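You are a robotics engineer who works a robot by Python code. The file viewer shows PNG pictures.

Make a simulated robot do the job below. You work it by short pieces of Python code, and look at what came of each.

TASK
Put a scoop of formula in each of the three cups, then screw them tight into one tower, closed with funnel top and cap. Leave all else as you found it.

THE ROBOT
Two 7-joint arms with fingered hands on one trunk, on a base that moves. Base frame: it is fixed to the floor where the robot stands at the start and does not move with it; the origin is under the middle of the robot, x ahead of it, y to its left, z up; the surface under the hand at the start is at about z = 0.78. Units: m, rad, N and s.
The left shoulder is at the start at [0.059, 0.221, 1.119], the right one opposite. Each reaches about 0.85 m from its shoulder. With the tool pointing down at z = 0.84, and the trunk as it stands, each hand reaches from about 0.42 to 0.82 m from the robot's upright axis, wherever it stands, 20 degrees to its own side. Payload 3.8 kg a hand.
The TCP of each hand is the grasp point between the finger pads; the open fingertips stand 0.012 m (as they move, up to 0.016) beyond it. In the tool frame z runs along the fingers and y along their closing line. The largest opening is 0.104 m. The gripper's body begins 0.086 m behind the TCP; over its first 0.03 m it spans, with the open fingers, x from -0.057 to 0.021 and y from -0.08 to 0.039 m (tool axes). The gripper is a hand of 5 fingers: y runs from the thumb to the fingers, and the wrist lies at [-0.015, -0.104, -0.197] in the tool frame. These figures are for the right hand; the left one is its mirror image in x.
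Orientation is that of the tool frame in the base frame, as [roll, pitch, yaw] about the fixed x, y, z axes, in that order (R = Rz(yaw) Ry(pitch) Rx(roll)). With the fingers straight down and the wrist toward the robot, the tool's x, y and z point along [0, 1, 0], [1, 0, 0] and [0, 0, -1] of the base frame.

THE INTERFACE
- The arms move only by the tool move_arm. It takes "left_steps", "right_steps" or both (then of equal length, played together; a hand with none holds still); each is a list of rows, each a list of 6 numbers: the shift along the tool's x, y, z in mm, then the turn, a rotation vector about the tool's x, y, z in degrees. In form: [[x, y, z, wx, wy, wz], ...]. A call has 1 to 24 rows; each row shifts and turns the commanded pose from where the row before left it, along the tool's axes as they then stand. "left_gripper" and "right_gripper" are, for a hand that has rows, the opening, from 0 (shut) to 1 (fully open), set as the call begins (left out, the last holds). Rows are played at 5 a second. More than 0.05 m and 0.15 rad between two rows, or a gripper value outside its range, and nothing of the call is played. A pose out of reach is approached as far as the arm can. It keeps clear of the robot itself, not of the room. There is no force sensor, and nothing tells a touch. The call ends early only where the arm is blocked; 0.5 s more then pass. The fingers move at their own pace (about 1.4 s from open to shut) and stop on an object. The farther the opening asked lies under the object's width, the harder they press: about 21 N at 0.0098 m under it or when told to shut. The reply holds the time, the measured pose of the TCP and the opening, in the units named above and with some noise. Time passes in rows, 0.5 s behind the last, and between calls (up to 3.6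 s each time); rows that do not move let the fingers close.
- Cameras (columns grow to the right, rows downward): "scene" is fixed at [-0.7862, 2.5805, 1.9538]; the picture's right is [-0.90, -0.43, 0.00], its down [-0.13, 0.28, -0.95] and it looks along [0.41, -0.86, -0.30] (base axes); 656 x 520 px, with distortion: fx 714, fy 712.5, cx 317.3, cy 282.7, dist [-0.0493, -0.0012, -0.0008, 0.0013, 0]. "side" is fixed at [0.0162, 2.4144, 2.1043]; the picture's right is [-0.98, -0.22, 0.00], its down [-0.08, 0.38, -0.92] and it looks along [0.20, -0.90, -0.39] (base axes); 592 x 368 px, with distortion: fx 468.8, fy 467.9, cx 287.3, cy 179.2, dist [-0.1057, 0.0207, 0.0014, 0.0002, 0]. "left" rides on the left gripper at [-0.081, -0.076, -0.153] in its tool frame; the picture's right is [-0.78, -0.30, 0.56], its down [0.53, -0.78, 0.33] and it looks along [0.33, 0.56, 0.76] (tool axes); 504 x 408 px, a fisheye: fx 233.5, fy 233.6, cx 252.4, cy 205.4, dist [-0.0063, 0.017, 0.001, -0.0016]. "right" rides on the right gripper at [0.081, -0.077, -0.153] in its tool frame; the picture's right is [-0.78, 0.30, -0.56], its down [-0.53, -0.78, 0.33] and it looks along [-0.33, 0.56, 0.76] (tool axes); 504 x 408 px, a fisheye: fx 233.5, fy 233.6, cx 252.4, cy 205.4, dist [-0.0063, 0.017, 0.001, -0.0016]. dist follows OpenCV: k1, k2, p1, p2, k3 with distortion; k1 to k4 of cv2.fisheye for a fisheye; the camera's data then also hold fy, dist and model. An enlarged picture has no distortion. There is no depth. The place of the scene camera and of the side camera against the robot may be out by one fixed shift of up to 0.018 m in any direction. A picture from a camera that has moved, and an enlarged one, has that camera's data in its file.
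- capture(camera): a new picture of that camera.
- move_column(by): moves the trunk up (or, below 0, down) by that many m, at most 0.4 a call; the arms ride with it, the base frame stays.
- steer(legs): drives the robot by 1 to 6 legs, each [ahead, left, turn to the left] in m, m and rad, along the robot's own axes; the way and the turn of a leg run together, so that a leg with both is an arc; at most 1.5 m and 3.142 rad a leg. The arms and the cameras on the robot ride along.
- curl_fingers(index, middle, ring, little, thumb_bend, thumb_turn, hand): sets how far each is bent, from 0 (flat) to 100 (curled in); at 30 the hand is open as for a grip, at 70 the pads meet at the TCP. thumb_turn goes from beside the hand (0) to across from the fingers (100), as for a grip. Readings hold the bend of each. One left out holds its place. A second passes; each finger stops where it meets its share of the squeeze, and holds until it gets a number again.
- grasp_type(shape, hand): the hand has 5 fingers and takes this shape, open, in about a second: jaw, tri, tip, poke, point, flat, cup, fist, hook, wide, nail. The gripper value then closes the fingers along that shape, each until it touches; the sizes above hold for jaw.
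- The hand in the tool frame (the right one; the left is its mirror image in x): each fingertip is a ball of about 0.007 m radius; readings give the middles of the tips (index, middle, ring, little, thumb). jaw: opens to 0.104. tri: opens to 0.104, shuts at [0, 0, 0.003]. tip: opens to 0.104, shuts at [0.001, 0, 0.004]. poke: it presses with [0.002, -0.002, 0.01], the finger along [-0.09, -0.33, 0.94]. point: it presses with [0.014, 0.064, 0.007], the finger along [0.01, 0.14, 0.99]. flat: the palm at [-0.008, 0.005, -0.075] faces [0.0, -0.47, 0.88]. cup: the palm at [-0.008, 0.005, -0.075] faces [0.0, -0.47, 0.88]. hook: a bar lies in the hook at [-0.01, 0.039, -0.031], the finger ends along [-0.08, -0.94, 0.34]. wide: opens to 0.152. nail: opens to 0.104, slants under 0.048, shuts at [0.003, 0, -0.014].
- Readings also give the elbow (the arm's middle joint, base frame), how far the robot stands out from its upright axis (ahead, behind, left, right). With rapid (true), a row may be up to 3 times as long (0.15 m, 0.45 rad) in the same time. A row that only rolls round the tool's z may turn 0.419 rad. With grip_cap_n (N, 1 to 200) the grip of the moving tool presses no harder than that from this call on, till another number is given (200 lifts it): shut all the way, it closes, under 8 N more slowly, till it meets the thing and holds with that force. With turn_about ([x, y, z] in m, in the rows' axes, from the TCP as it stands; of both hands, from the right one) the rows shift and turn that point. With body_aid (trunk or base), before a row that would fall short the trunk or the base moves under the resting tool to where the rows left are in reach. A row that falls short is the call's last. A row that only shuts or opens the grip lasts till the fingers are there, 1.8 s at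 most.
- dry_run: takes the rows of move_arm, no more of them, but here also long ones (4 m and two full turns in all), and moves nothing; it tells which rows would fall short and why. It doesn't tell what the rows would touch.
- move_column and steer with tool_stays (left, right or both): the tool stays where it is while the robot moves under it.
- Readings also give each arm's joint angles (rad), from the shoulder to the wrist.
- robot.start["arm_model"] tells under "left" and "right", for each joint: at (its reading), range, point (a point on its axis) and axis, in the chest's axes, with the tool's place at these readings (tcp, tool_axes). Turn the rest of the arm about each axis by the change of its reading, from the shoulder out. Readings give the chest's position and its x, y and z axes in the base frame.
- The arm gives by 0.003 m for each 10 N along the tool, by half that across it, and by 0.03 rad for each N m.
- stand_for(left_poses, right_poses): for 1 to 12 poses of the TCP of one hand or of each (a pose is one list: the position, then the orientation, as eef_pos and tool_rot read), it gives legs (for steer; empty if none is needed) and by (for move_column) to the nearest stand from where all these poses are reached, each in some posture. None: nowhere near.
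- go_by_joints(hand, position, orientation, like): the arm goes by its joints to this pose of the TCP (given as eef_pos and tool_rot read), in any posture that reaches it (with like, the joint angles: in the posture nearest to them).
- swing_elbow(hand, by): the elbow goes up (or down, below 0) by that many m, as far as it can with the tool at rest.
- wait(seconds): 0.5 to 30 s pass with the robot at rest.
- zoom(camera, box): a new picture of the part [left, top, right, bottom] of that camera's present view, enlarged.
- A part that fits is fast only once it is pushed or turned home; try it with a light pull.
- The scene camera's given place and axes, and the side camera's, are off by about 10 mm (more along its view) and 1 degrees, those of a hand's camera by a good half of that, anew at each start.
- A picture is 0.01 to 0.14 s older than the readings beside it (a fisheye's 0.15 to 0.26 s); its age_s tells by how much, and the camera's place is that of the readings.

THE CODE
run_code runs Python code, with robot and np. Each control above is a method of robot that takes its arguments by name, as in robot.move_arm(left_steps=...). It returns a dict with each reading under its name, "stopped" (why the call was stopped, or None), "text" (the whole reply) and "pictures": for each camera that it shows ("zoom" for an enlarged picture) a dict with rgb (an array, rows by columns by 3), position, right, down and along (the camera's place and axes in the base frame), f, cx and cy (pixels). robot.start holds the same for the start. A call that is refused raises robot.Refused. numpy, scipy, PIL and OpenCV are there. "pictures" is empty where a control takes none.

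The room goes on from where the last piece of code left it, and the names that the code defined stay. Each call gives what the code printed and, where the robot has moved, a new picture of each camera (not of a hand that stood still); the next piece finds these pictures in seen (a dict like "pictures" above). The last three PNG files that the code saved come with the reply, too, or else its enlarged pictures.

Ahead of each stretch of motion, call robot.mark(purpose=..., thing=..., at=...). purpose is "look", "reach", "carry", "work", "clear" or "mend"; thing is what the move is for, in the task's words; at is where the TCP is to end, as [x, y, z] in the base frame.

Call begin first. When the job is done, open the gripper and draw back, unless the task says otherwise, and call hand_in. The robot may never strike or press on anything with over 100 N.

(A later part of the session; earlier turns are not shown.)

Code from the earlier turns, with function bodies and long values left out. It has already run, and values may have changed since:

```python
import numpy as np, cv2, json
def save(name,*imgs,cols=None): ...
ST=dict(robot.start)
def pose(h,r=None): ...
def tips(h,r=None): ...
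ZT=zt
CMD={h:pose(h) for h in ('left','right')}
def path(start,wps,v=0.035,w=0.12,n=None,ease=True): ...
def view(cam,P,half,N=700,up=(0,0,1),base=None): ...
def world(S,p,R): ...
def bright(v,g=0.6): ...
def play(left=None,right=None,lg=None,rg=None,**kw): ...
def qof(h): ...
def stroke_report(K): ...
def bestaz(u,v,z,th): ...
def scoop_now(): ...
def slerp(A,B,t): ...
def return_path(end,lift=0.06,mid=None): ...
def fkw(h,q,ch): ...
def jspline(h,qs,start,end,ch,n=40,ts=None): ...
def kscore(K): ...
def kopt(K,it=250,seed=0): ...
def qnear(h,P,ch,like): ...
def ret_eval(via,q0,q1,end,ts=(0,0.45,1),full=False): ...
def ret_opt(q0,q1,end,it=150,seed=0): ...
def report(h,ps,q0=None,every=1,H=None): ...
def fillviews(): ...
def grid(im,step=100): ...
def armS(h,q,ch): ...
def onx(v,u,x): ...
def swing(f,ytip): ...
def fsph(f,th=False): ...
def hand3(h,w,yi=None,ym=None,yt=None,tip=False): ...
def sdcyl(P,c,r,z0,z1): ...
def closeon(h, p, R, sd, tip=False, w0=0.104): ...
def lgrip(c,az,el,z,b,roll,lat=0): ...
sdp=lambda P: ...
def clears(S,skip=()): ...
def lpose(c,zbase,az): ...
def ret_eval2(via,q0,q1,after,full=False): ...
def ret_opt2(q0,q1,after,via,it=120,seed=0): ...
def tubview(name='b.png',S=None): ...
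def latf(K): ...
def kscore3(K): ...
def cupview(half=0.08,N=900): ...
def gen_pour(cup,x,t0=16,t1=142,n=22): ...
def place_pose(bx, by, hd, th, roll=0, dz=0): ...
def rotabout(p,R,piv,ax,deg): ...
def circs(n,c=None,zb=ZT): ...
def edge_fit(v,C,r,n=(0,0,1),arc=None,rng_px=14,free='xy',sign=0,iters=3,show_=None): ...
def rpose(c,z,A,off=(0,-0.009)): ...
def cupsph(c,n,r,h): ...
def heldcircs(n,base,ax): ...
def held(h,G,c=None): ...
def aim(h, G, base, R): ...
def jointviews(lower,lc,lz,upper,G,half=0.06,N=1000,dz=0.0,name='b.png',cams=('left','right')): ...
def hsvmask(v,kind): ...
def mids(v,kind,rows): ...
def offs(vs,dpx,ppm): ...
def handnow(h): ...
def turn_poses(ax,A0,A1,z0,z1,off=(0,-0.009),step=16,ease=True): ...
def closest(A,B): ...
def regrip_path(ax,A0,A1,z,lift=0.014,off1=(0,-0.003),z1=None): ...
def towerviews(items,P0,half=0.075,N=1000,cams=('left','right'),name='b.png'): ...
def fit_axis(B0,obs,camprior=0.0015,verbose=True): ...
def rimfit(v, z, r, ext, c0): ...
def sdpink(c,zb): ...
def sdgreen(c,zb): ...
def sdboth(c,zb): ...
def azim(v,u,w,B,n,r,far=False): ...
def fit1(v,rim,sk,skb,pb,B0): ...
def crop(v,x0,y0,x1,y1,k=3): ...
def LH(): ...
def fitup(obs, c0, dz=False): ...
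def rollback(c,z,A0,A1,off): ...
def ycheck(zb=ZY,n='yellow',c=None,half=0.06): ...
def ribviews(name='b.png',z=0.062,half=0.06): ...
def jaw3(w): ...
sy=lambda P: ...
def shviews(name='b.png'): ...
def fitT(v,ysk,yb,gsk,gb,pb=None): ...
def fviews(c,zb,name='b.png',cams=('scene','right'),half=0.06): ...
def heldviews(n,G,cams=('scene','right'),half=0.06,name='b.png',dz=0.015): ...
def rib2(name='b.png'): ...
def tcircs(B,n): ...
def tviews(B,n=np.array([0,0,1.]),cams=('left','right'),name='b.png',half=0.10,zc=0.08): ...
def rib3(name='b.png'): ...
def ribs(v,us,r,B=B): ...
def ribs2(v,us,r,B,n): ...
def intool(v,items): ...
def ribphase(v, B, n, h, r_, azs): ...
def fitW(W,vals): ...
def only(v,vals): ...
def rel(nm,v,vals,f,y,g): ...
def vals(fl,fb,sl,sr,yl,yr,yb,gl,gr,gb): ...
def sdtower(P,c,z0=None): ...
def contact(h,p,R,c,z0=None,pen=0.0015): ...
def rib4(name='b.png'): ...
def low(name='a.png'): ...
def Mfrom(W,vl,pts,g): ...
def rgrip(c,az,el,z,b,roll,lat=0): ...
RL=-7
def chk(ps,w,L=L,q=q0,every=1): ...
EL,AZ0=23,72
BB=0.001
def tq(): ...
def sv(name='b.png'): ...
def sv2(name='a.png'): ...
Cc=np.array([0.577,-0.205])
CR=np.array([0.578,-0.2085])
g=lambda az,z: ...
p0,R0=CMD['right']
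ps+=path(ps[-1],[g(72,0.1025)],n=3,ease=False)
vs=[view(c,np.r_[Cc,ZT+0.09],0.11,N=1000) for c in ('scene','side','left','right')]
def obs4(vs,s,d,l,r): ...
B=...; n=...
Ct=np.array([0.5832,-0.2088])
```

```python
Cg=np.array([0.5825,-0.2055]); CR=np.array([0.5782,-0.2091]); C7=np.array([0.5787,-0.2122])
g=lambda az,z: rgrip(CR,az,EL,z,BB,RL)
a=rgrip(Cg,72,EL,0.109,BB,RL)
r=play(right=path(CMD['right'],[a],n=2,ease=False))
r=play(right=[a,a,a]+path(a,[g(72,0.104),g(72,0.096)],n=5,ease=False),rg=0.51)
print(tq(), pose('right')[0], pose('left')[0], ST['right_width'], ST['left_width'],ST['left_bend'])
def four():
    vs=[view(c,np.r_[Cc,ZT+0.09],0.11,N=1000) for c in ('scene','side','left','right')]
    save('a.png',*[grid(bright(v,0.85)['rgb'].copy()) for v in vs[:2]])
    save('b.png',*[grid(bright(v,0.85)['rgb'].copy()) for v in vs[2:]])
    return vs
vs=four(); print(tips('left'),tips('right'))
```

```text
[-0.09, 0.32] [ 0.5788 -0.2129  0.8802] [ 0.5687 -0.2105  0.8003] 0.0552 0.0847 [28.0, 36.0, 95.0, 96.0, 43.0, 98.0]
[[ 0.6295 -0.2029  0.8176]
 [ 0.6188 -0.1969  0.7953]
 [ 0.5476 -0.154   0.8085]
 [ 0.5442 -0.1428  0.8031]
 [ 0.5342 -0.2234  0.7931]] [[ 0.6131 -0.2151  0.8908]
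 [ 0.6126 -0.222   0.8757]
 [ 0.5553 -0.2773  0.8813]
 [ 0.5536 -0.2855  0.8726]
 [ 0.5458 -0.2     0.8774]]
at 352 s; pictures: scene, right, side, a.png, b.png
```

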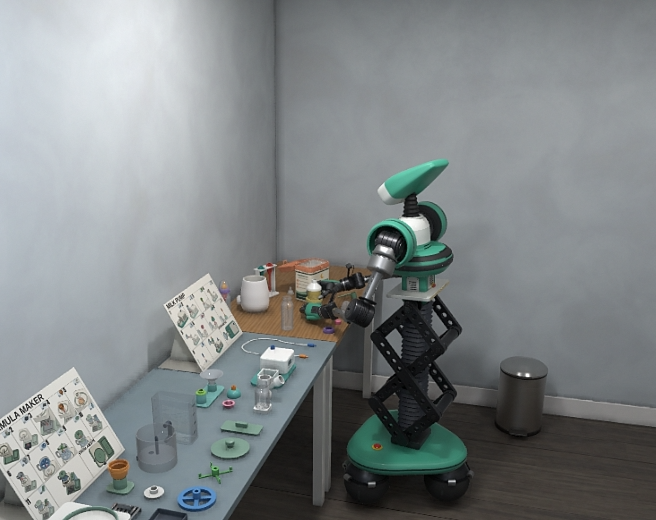

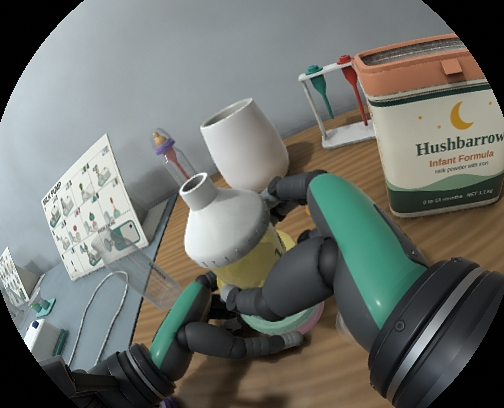

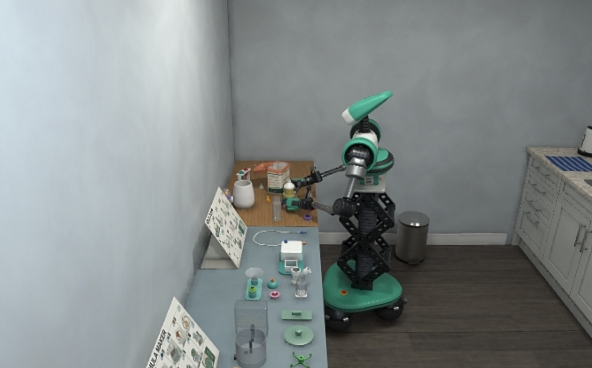

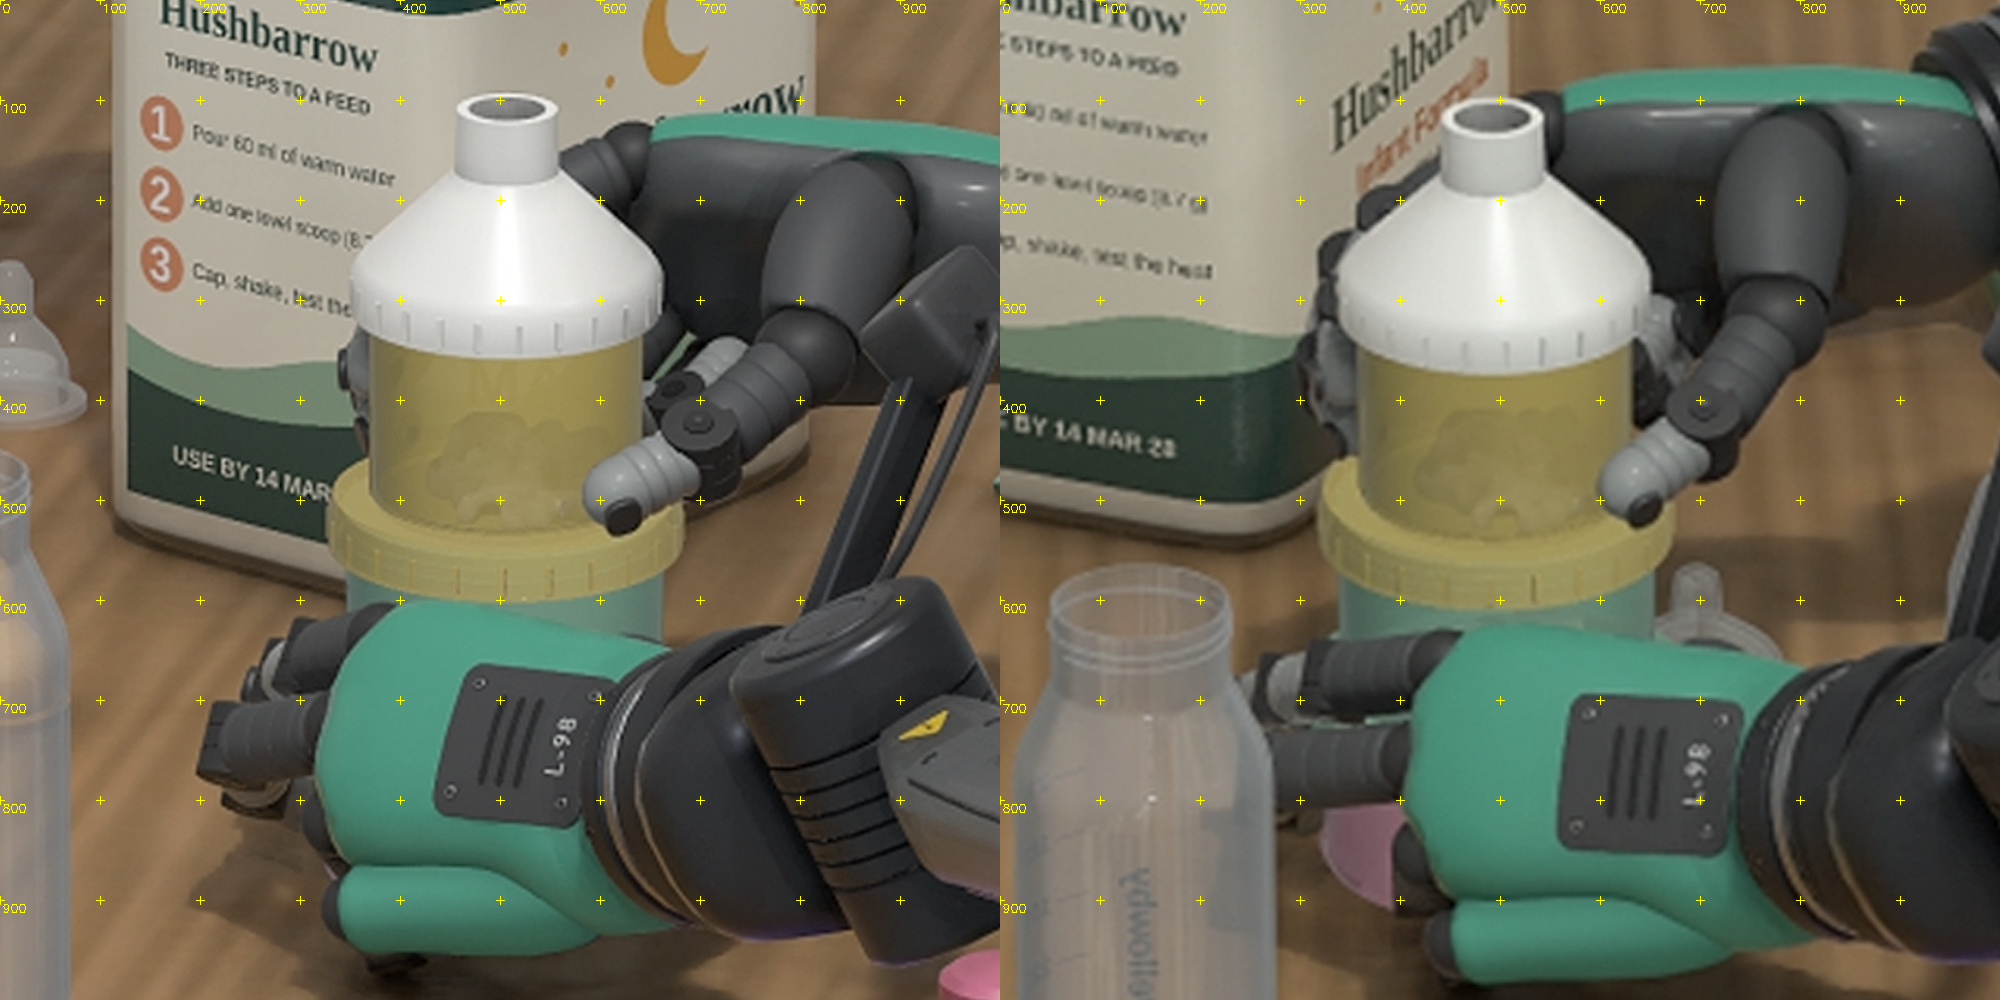

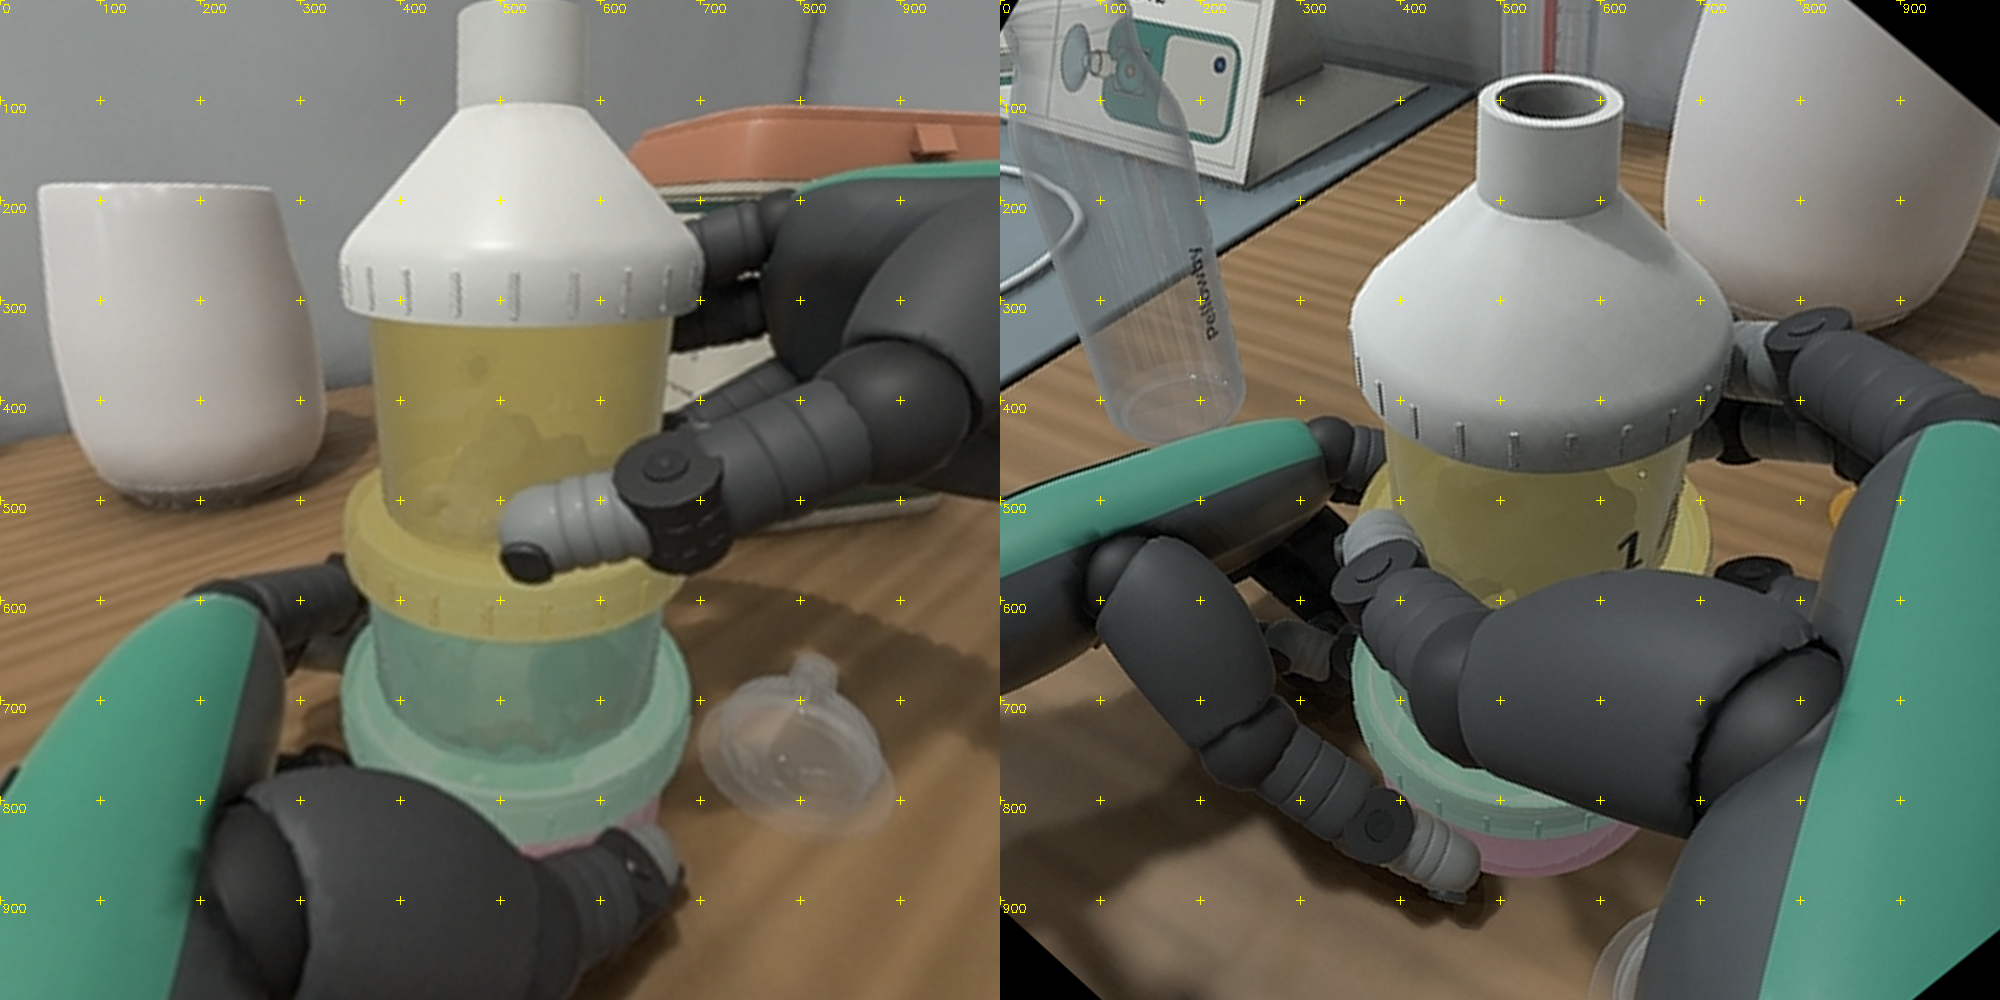

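```python
B,n=fit_axis(np.array([0.577,-0.208,ZT]),obs4(vs,[455,558,351,664,357,328,686],[442,545,338,651,375,318,675],[457,588,340,704,326,344,641,342,692],[478,622,350,736,473,None,713,878]))
print(B+0.1*n,B+0.178*n)
```

```text
res [ 1.1  0.3  0.1 -0.5  0.   0.7 -1.7  0.4 -0.2  0.3 -0.1 -0.   0.8 -1.1  0.3 -0.1 -0.1 -0.1 -0.4 -0.3  0.4  0.9 -0.5  0.5  0.   0.9 -1.1 -0.8 -0.5  0.6] cam [ 0.1  0.3  0.1  0.7  0.4 -0.  -0.1  1.5 -0.1 -0.7 -2.2  0.1]
base [ 0.5782 -0.2119  0.7799] lean deg [0.2 0. ]
[ 0.5785 -0.2118  0.8799] [ 0.5788 -0.2118  0.9579]
at 352 s; pictures: none, as the robot has not moved
```

```python
C7=np.array([0.5782,-0.2119]); CR=np.array([0.5779,-0.2088])
g=lambda az,z: rgrip(CR,az,EL,z,BB,RL)
robot.mark(purpose='work',thing='tower of cups (screw tight)',at=[float(x) for x in g(45,0.0925)[0]])
r=play(right=[g(72,0.0945),g(72,0.093),g(72,0.0925)],rg=0.37)
print(tq(), pose('right')[0], pose('left')[0], ST['right_width'], ST['left_width'],ST['left_bend'])
v1=sv('b.png'); v2=sv2('a.png')
```

```text
[-0.01, 0.43] [ 0.5781 -0.2122  0.8804] [ 0.569  -0.2105  0.8005] 0.0506 0.0847 [28.0, 36.0, 95.0, 96.0, 43.0, 98.0]
at 353 s; pictures: scene, right, side, b.png, a.png
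```

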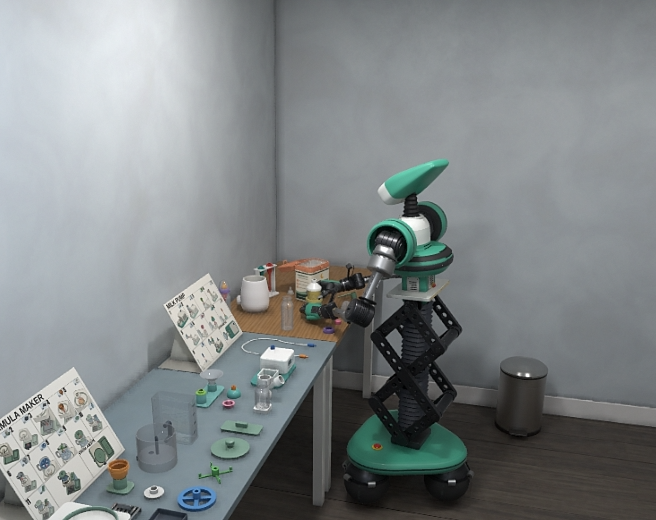

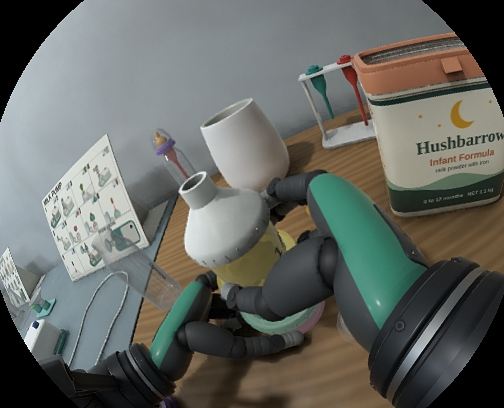

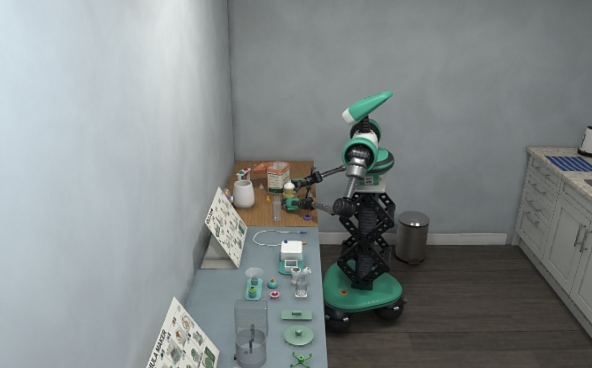

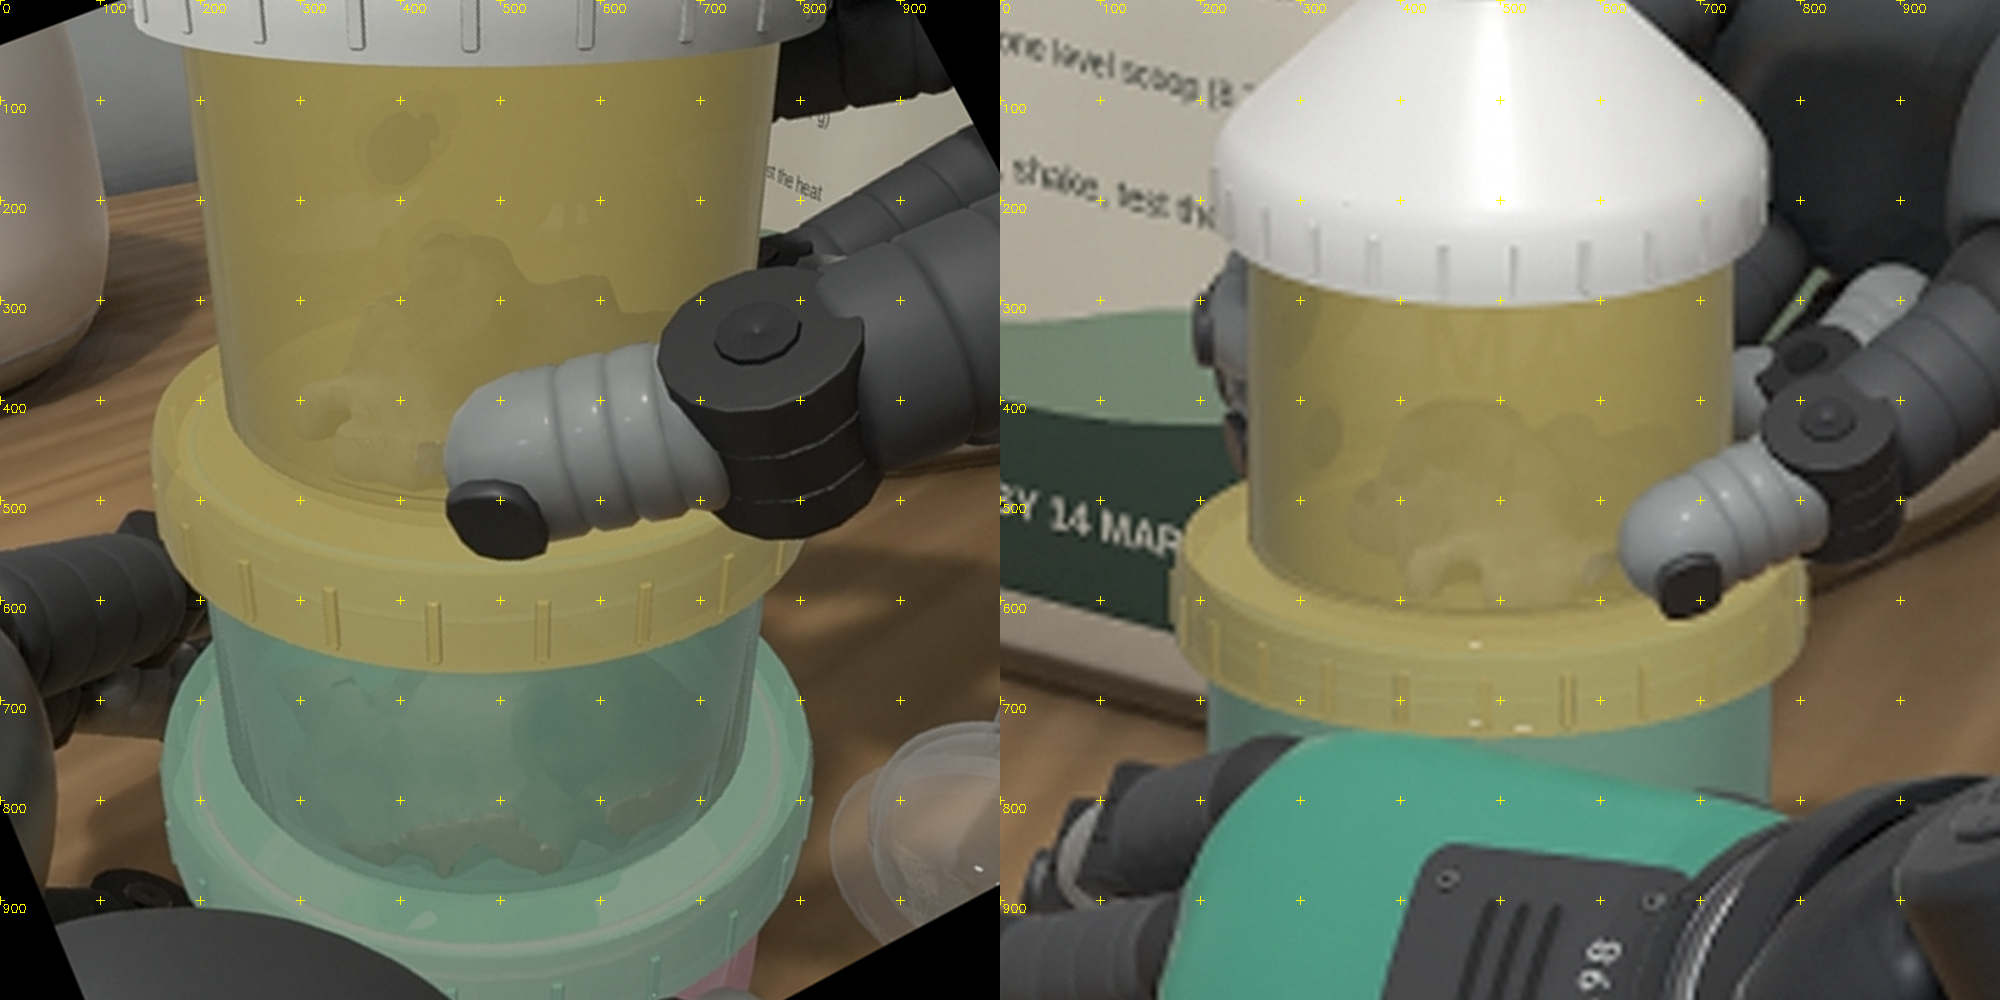

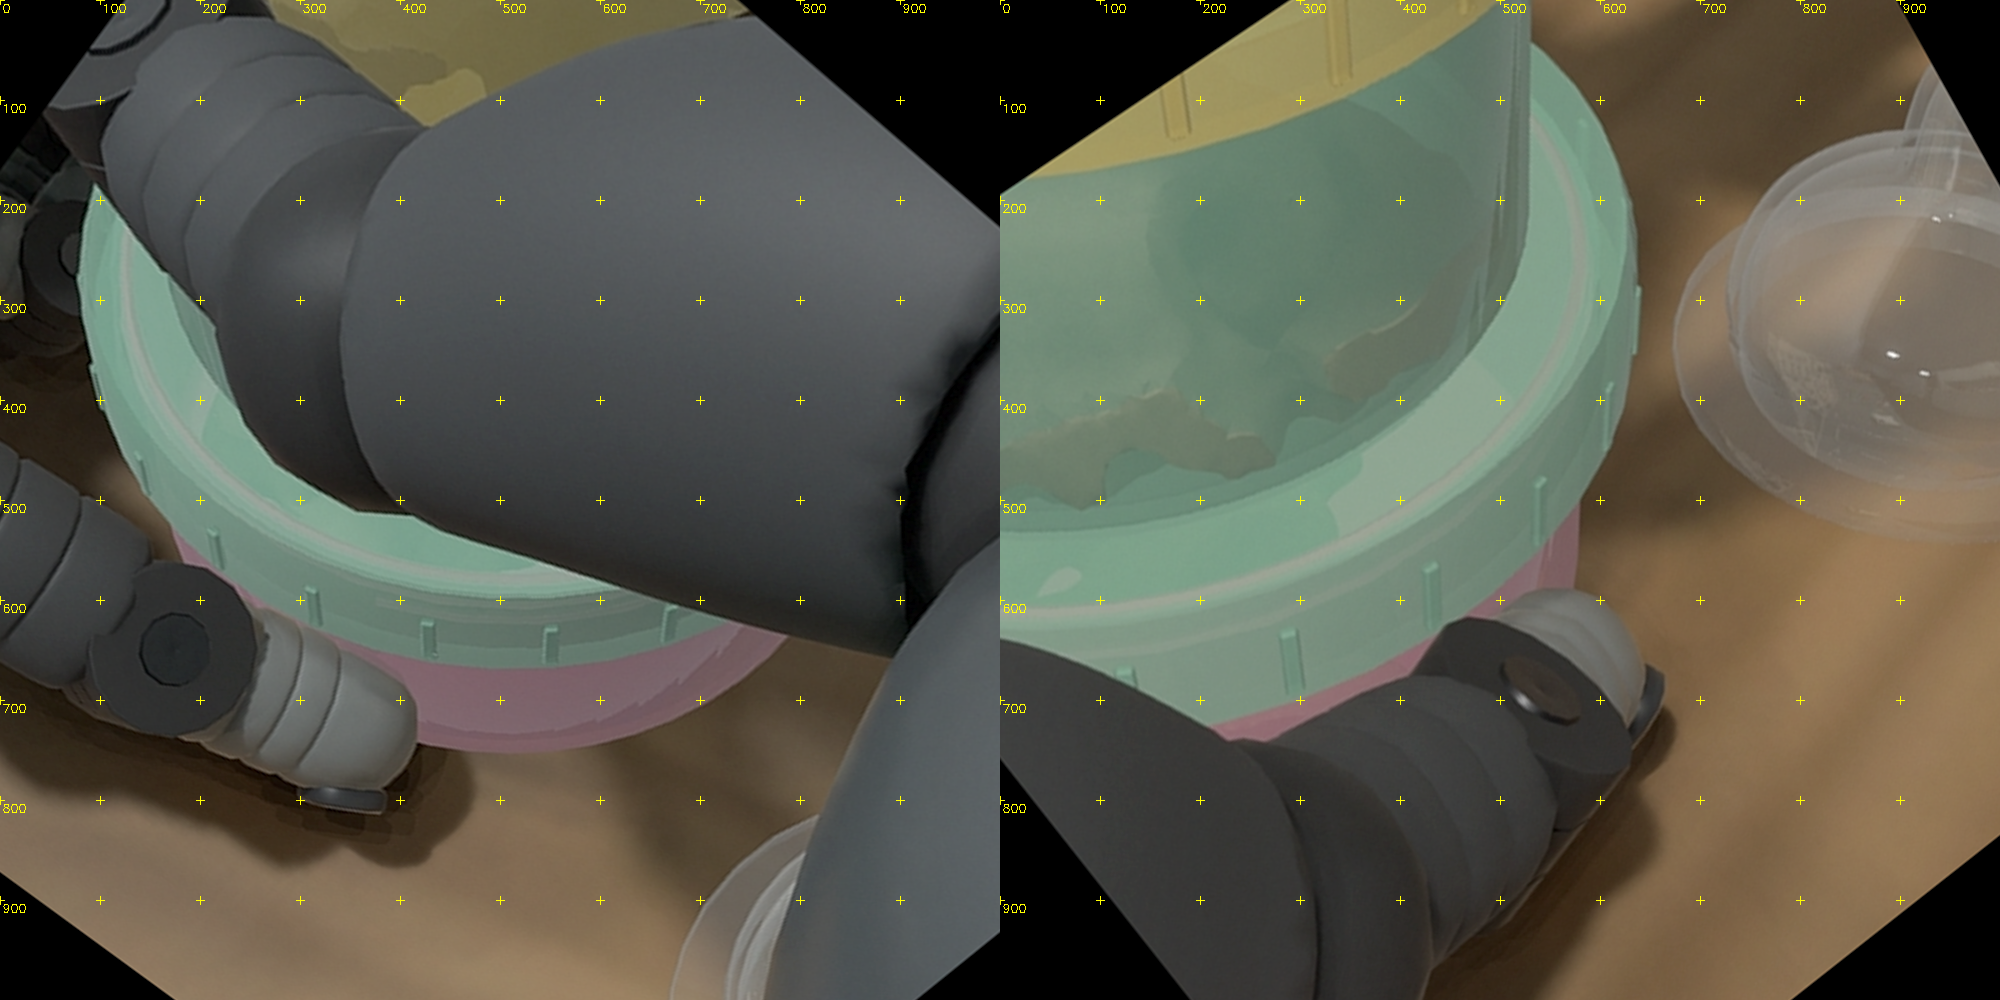

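```python
Bn=(np.r_[C7,ZT],np.array([0,0,1.]))
print('y',ribs2(v1[0],[(332,618),(434,632),(543,631),(645,614)],0.0395,*Bn))
print('g',ribs2(v2[1],[(293,660),(433,595),(539,510)],0.0445,*Bn))
print('y2',ribs2(v2[1],[(177,105),(340,50)],0.0395,*Bn))
r=play(right=[g(a,0.0925) for a in (70.5,68,65,62.5,61)])
print(tq(), pose('right')[0], pose('left')[0], ST['right_width'], ST['left_width'],ST['left_bend'])
v1=sv('b.png'); v2=sv2('a.png')
```

```text
y [(128.0, 82.4), (142.9, 82.8), (157.5, 83.1), (171.9, 83.5)]
g [(159.7, 37.6), (173.9, 38.3), (187.3, 39.5)]
y2 [(157.5, 81.8), (171.7, 82.3)]
[1.18, -0.57] [ 0.5773 -0.2117  0.8797] [ 0.5687 -0.2095  0.7996] 0.0504 0.0842 [28.0, 36.0, 95.0, 96.0, 56.0, 99.0]
at 355 s; pictures: scene, right, side, b.png, a.png
```

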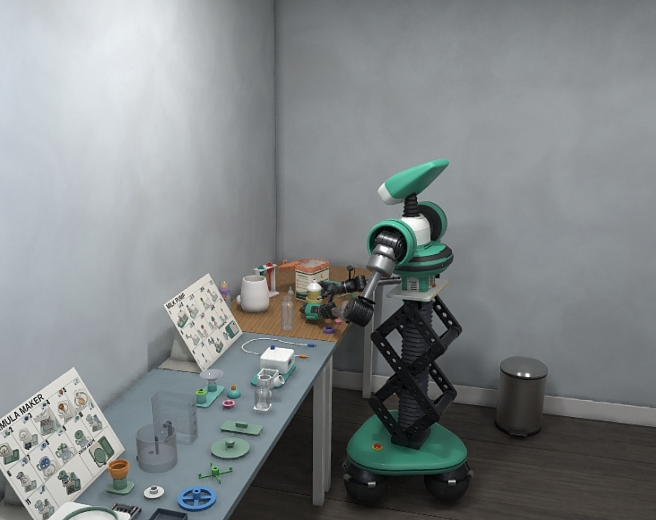

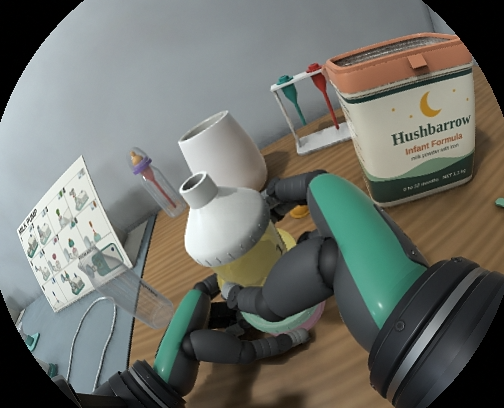

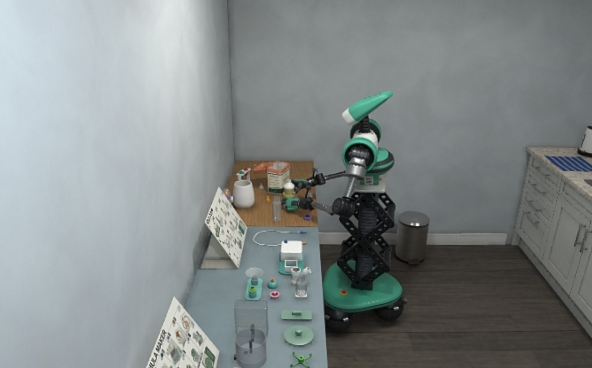

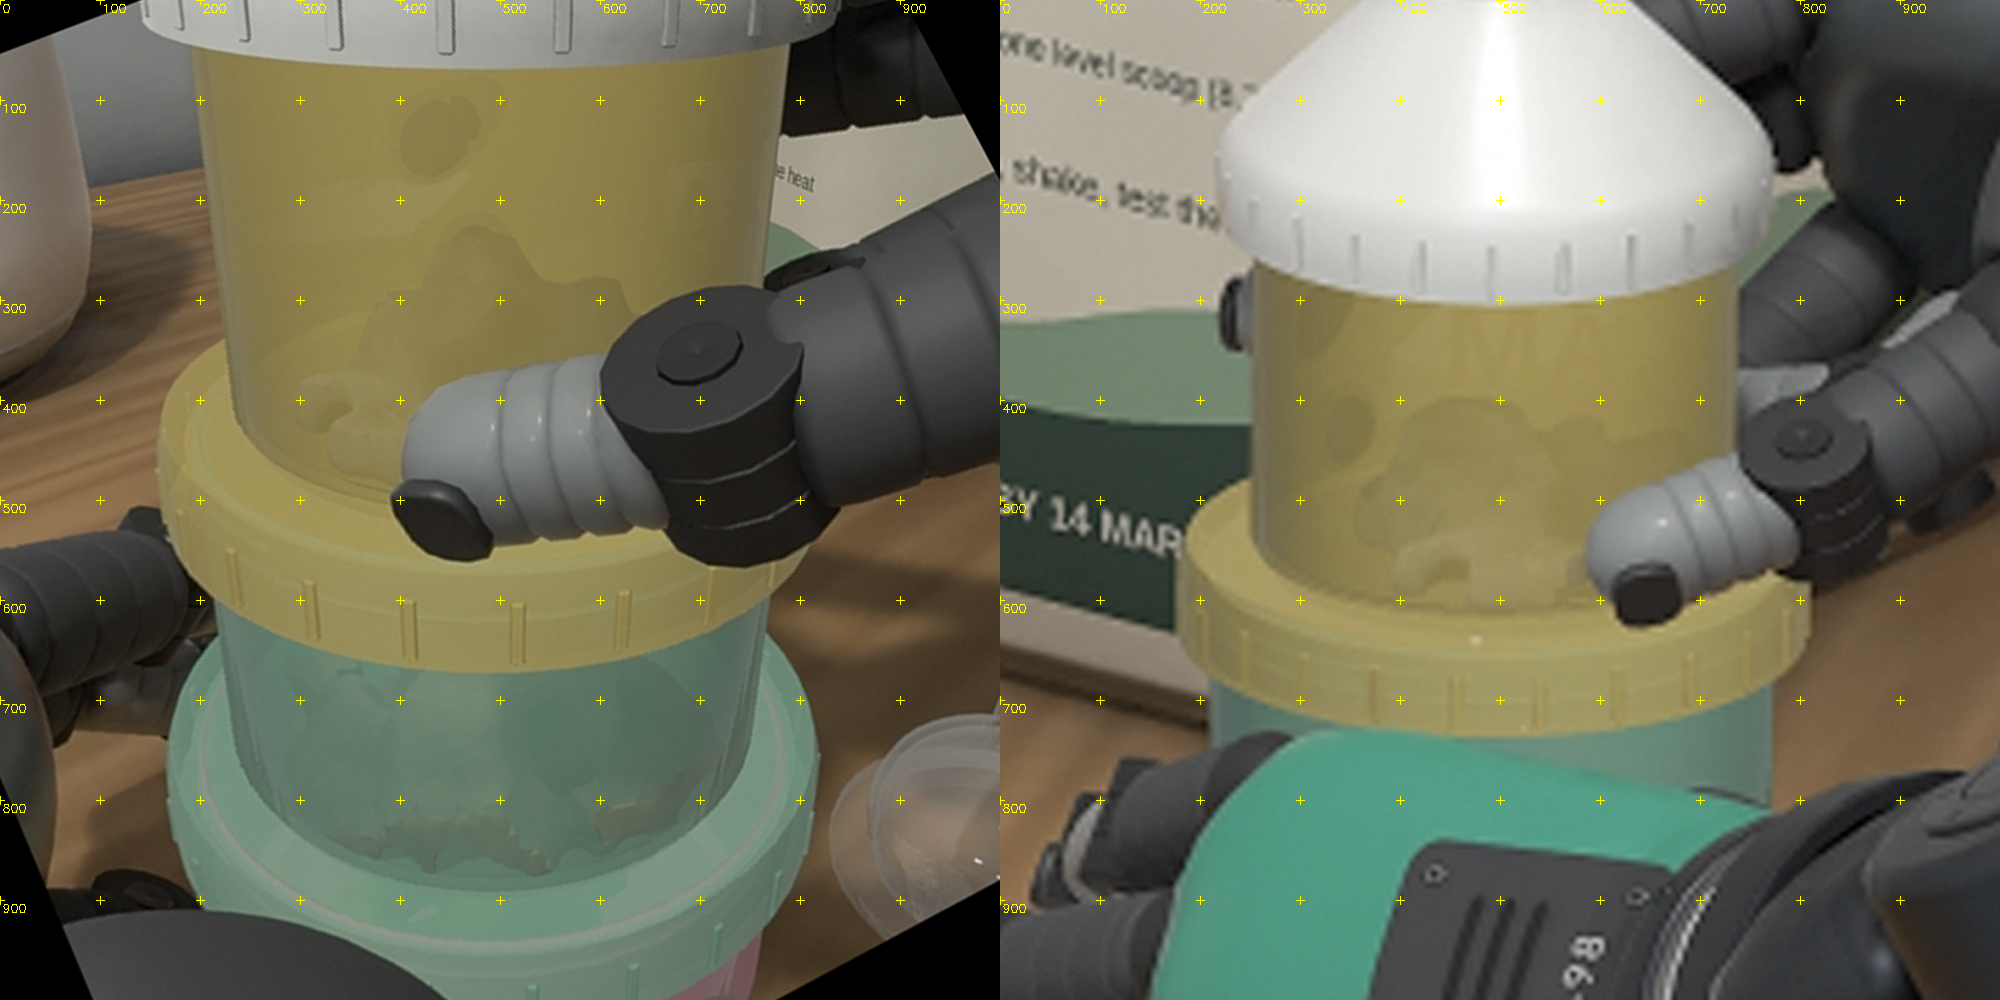

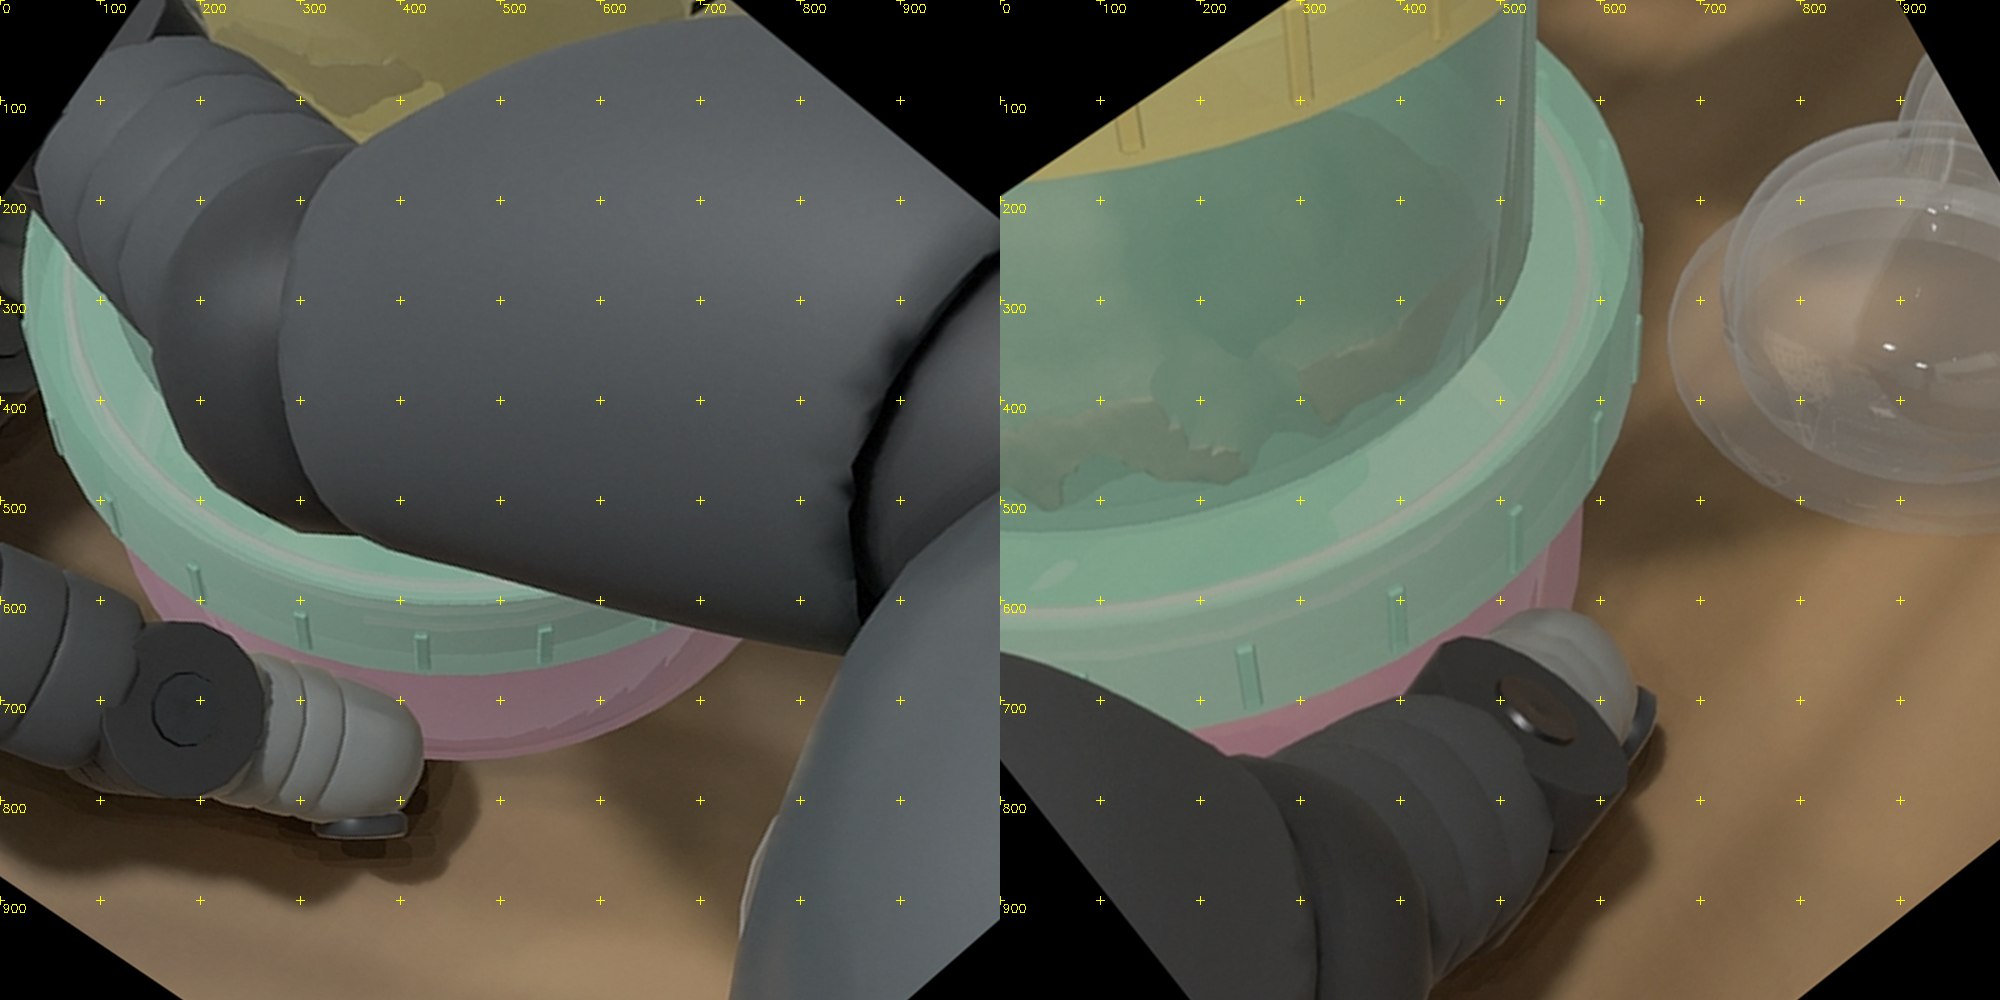

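```python
print('y',ribs2(v1[0],[(311,610),(409,630),(517,633),(624,620)],0.0395,*Bn))
print('g',ribs2(v2[1],[(249,677),(398,620),(516,540)],0.0445,*Bn))
print('y2',ribs2(v2[1],[(130,130),(300,70)],0.0395,*Bn))
r=play(right=[g(a,0.0925) for a in (59.5,57,54.5,52,51)])
print(tq(), pose('right')[0], pose('left')[0], ST['right_width'], ST['left_width'],ST['left_bend'])
v1=sv('b.png'); v2=sv2('a.png')
```

```text
y [(123.7, 82.9), (138.5, 83.1), (153.2, 83.4), (168.0, 83.6)]
g [(155.1, 37.6), (169.6, 37.9), (183.7, 38.6)]
y2 [(153.1, 81.4), (167.6, 82.5)]
[1.85, -1.0] [ 0.577  -0.2128  0.8795] [ 0.5676 -0.2088  0.8008] 0.0507 0.0838 [28.0, 36.0, 95.0, 96.0, 43.0, 100.0]
at 356 s; pictures: scene, right, side, b.png, a.png
```

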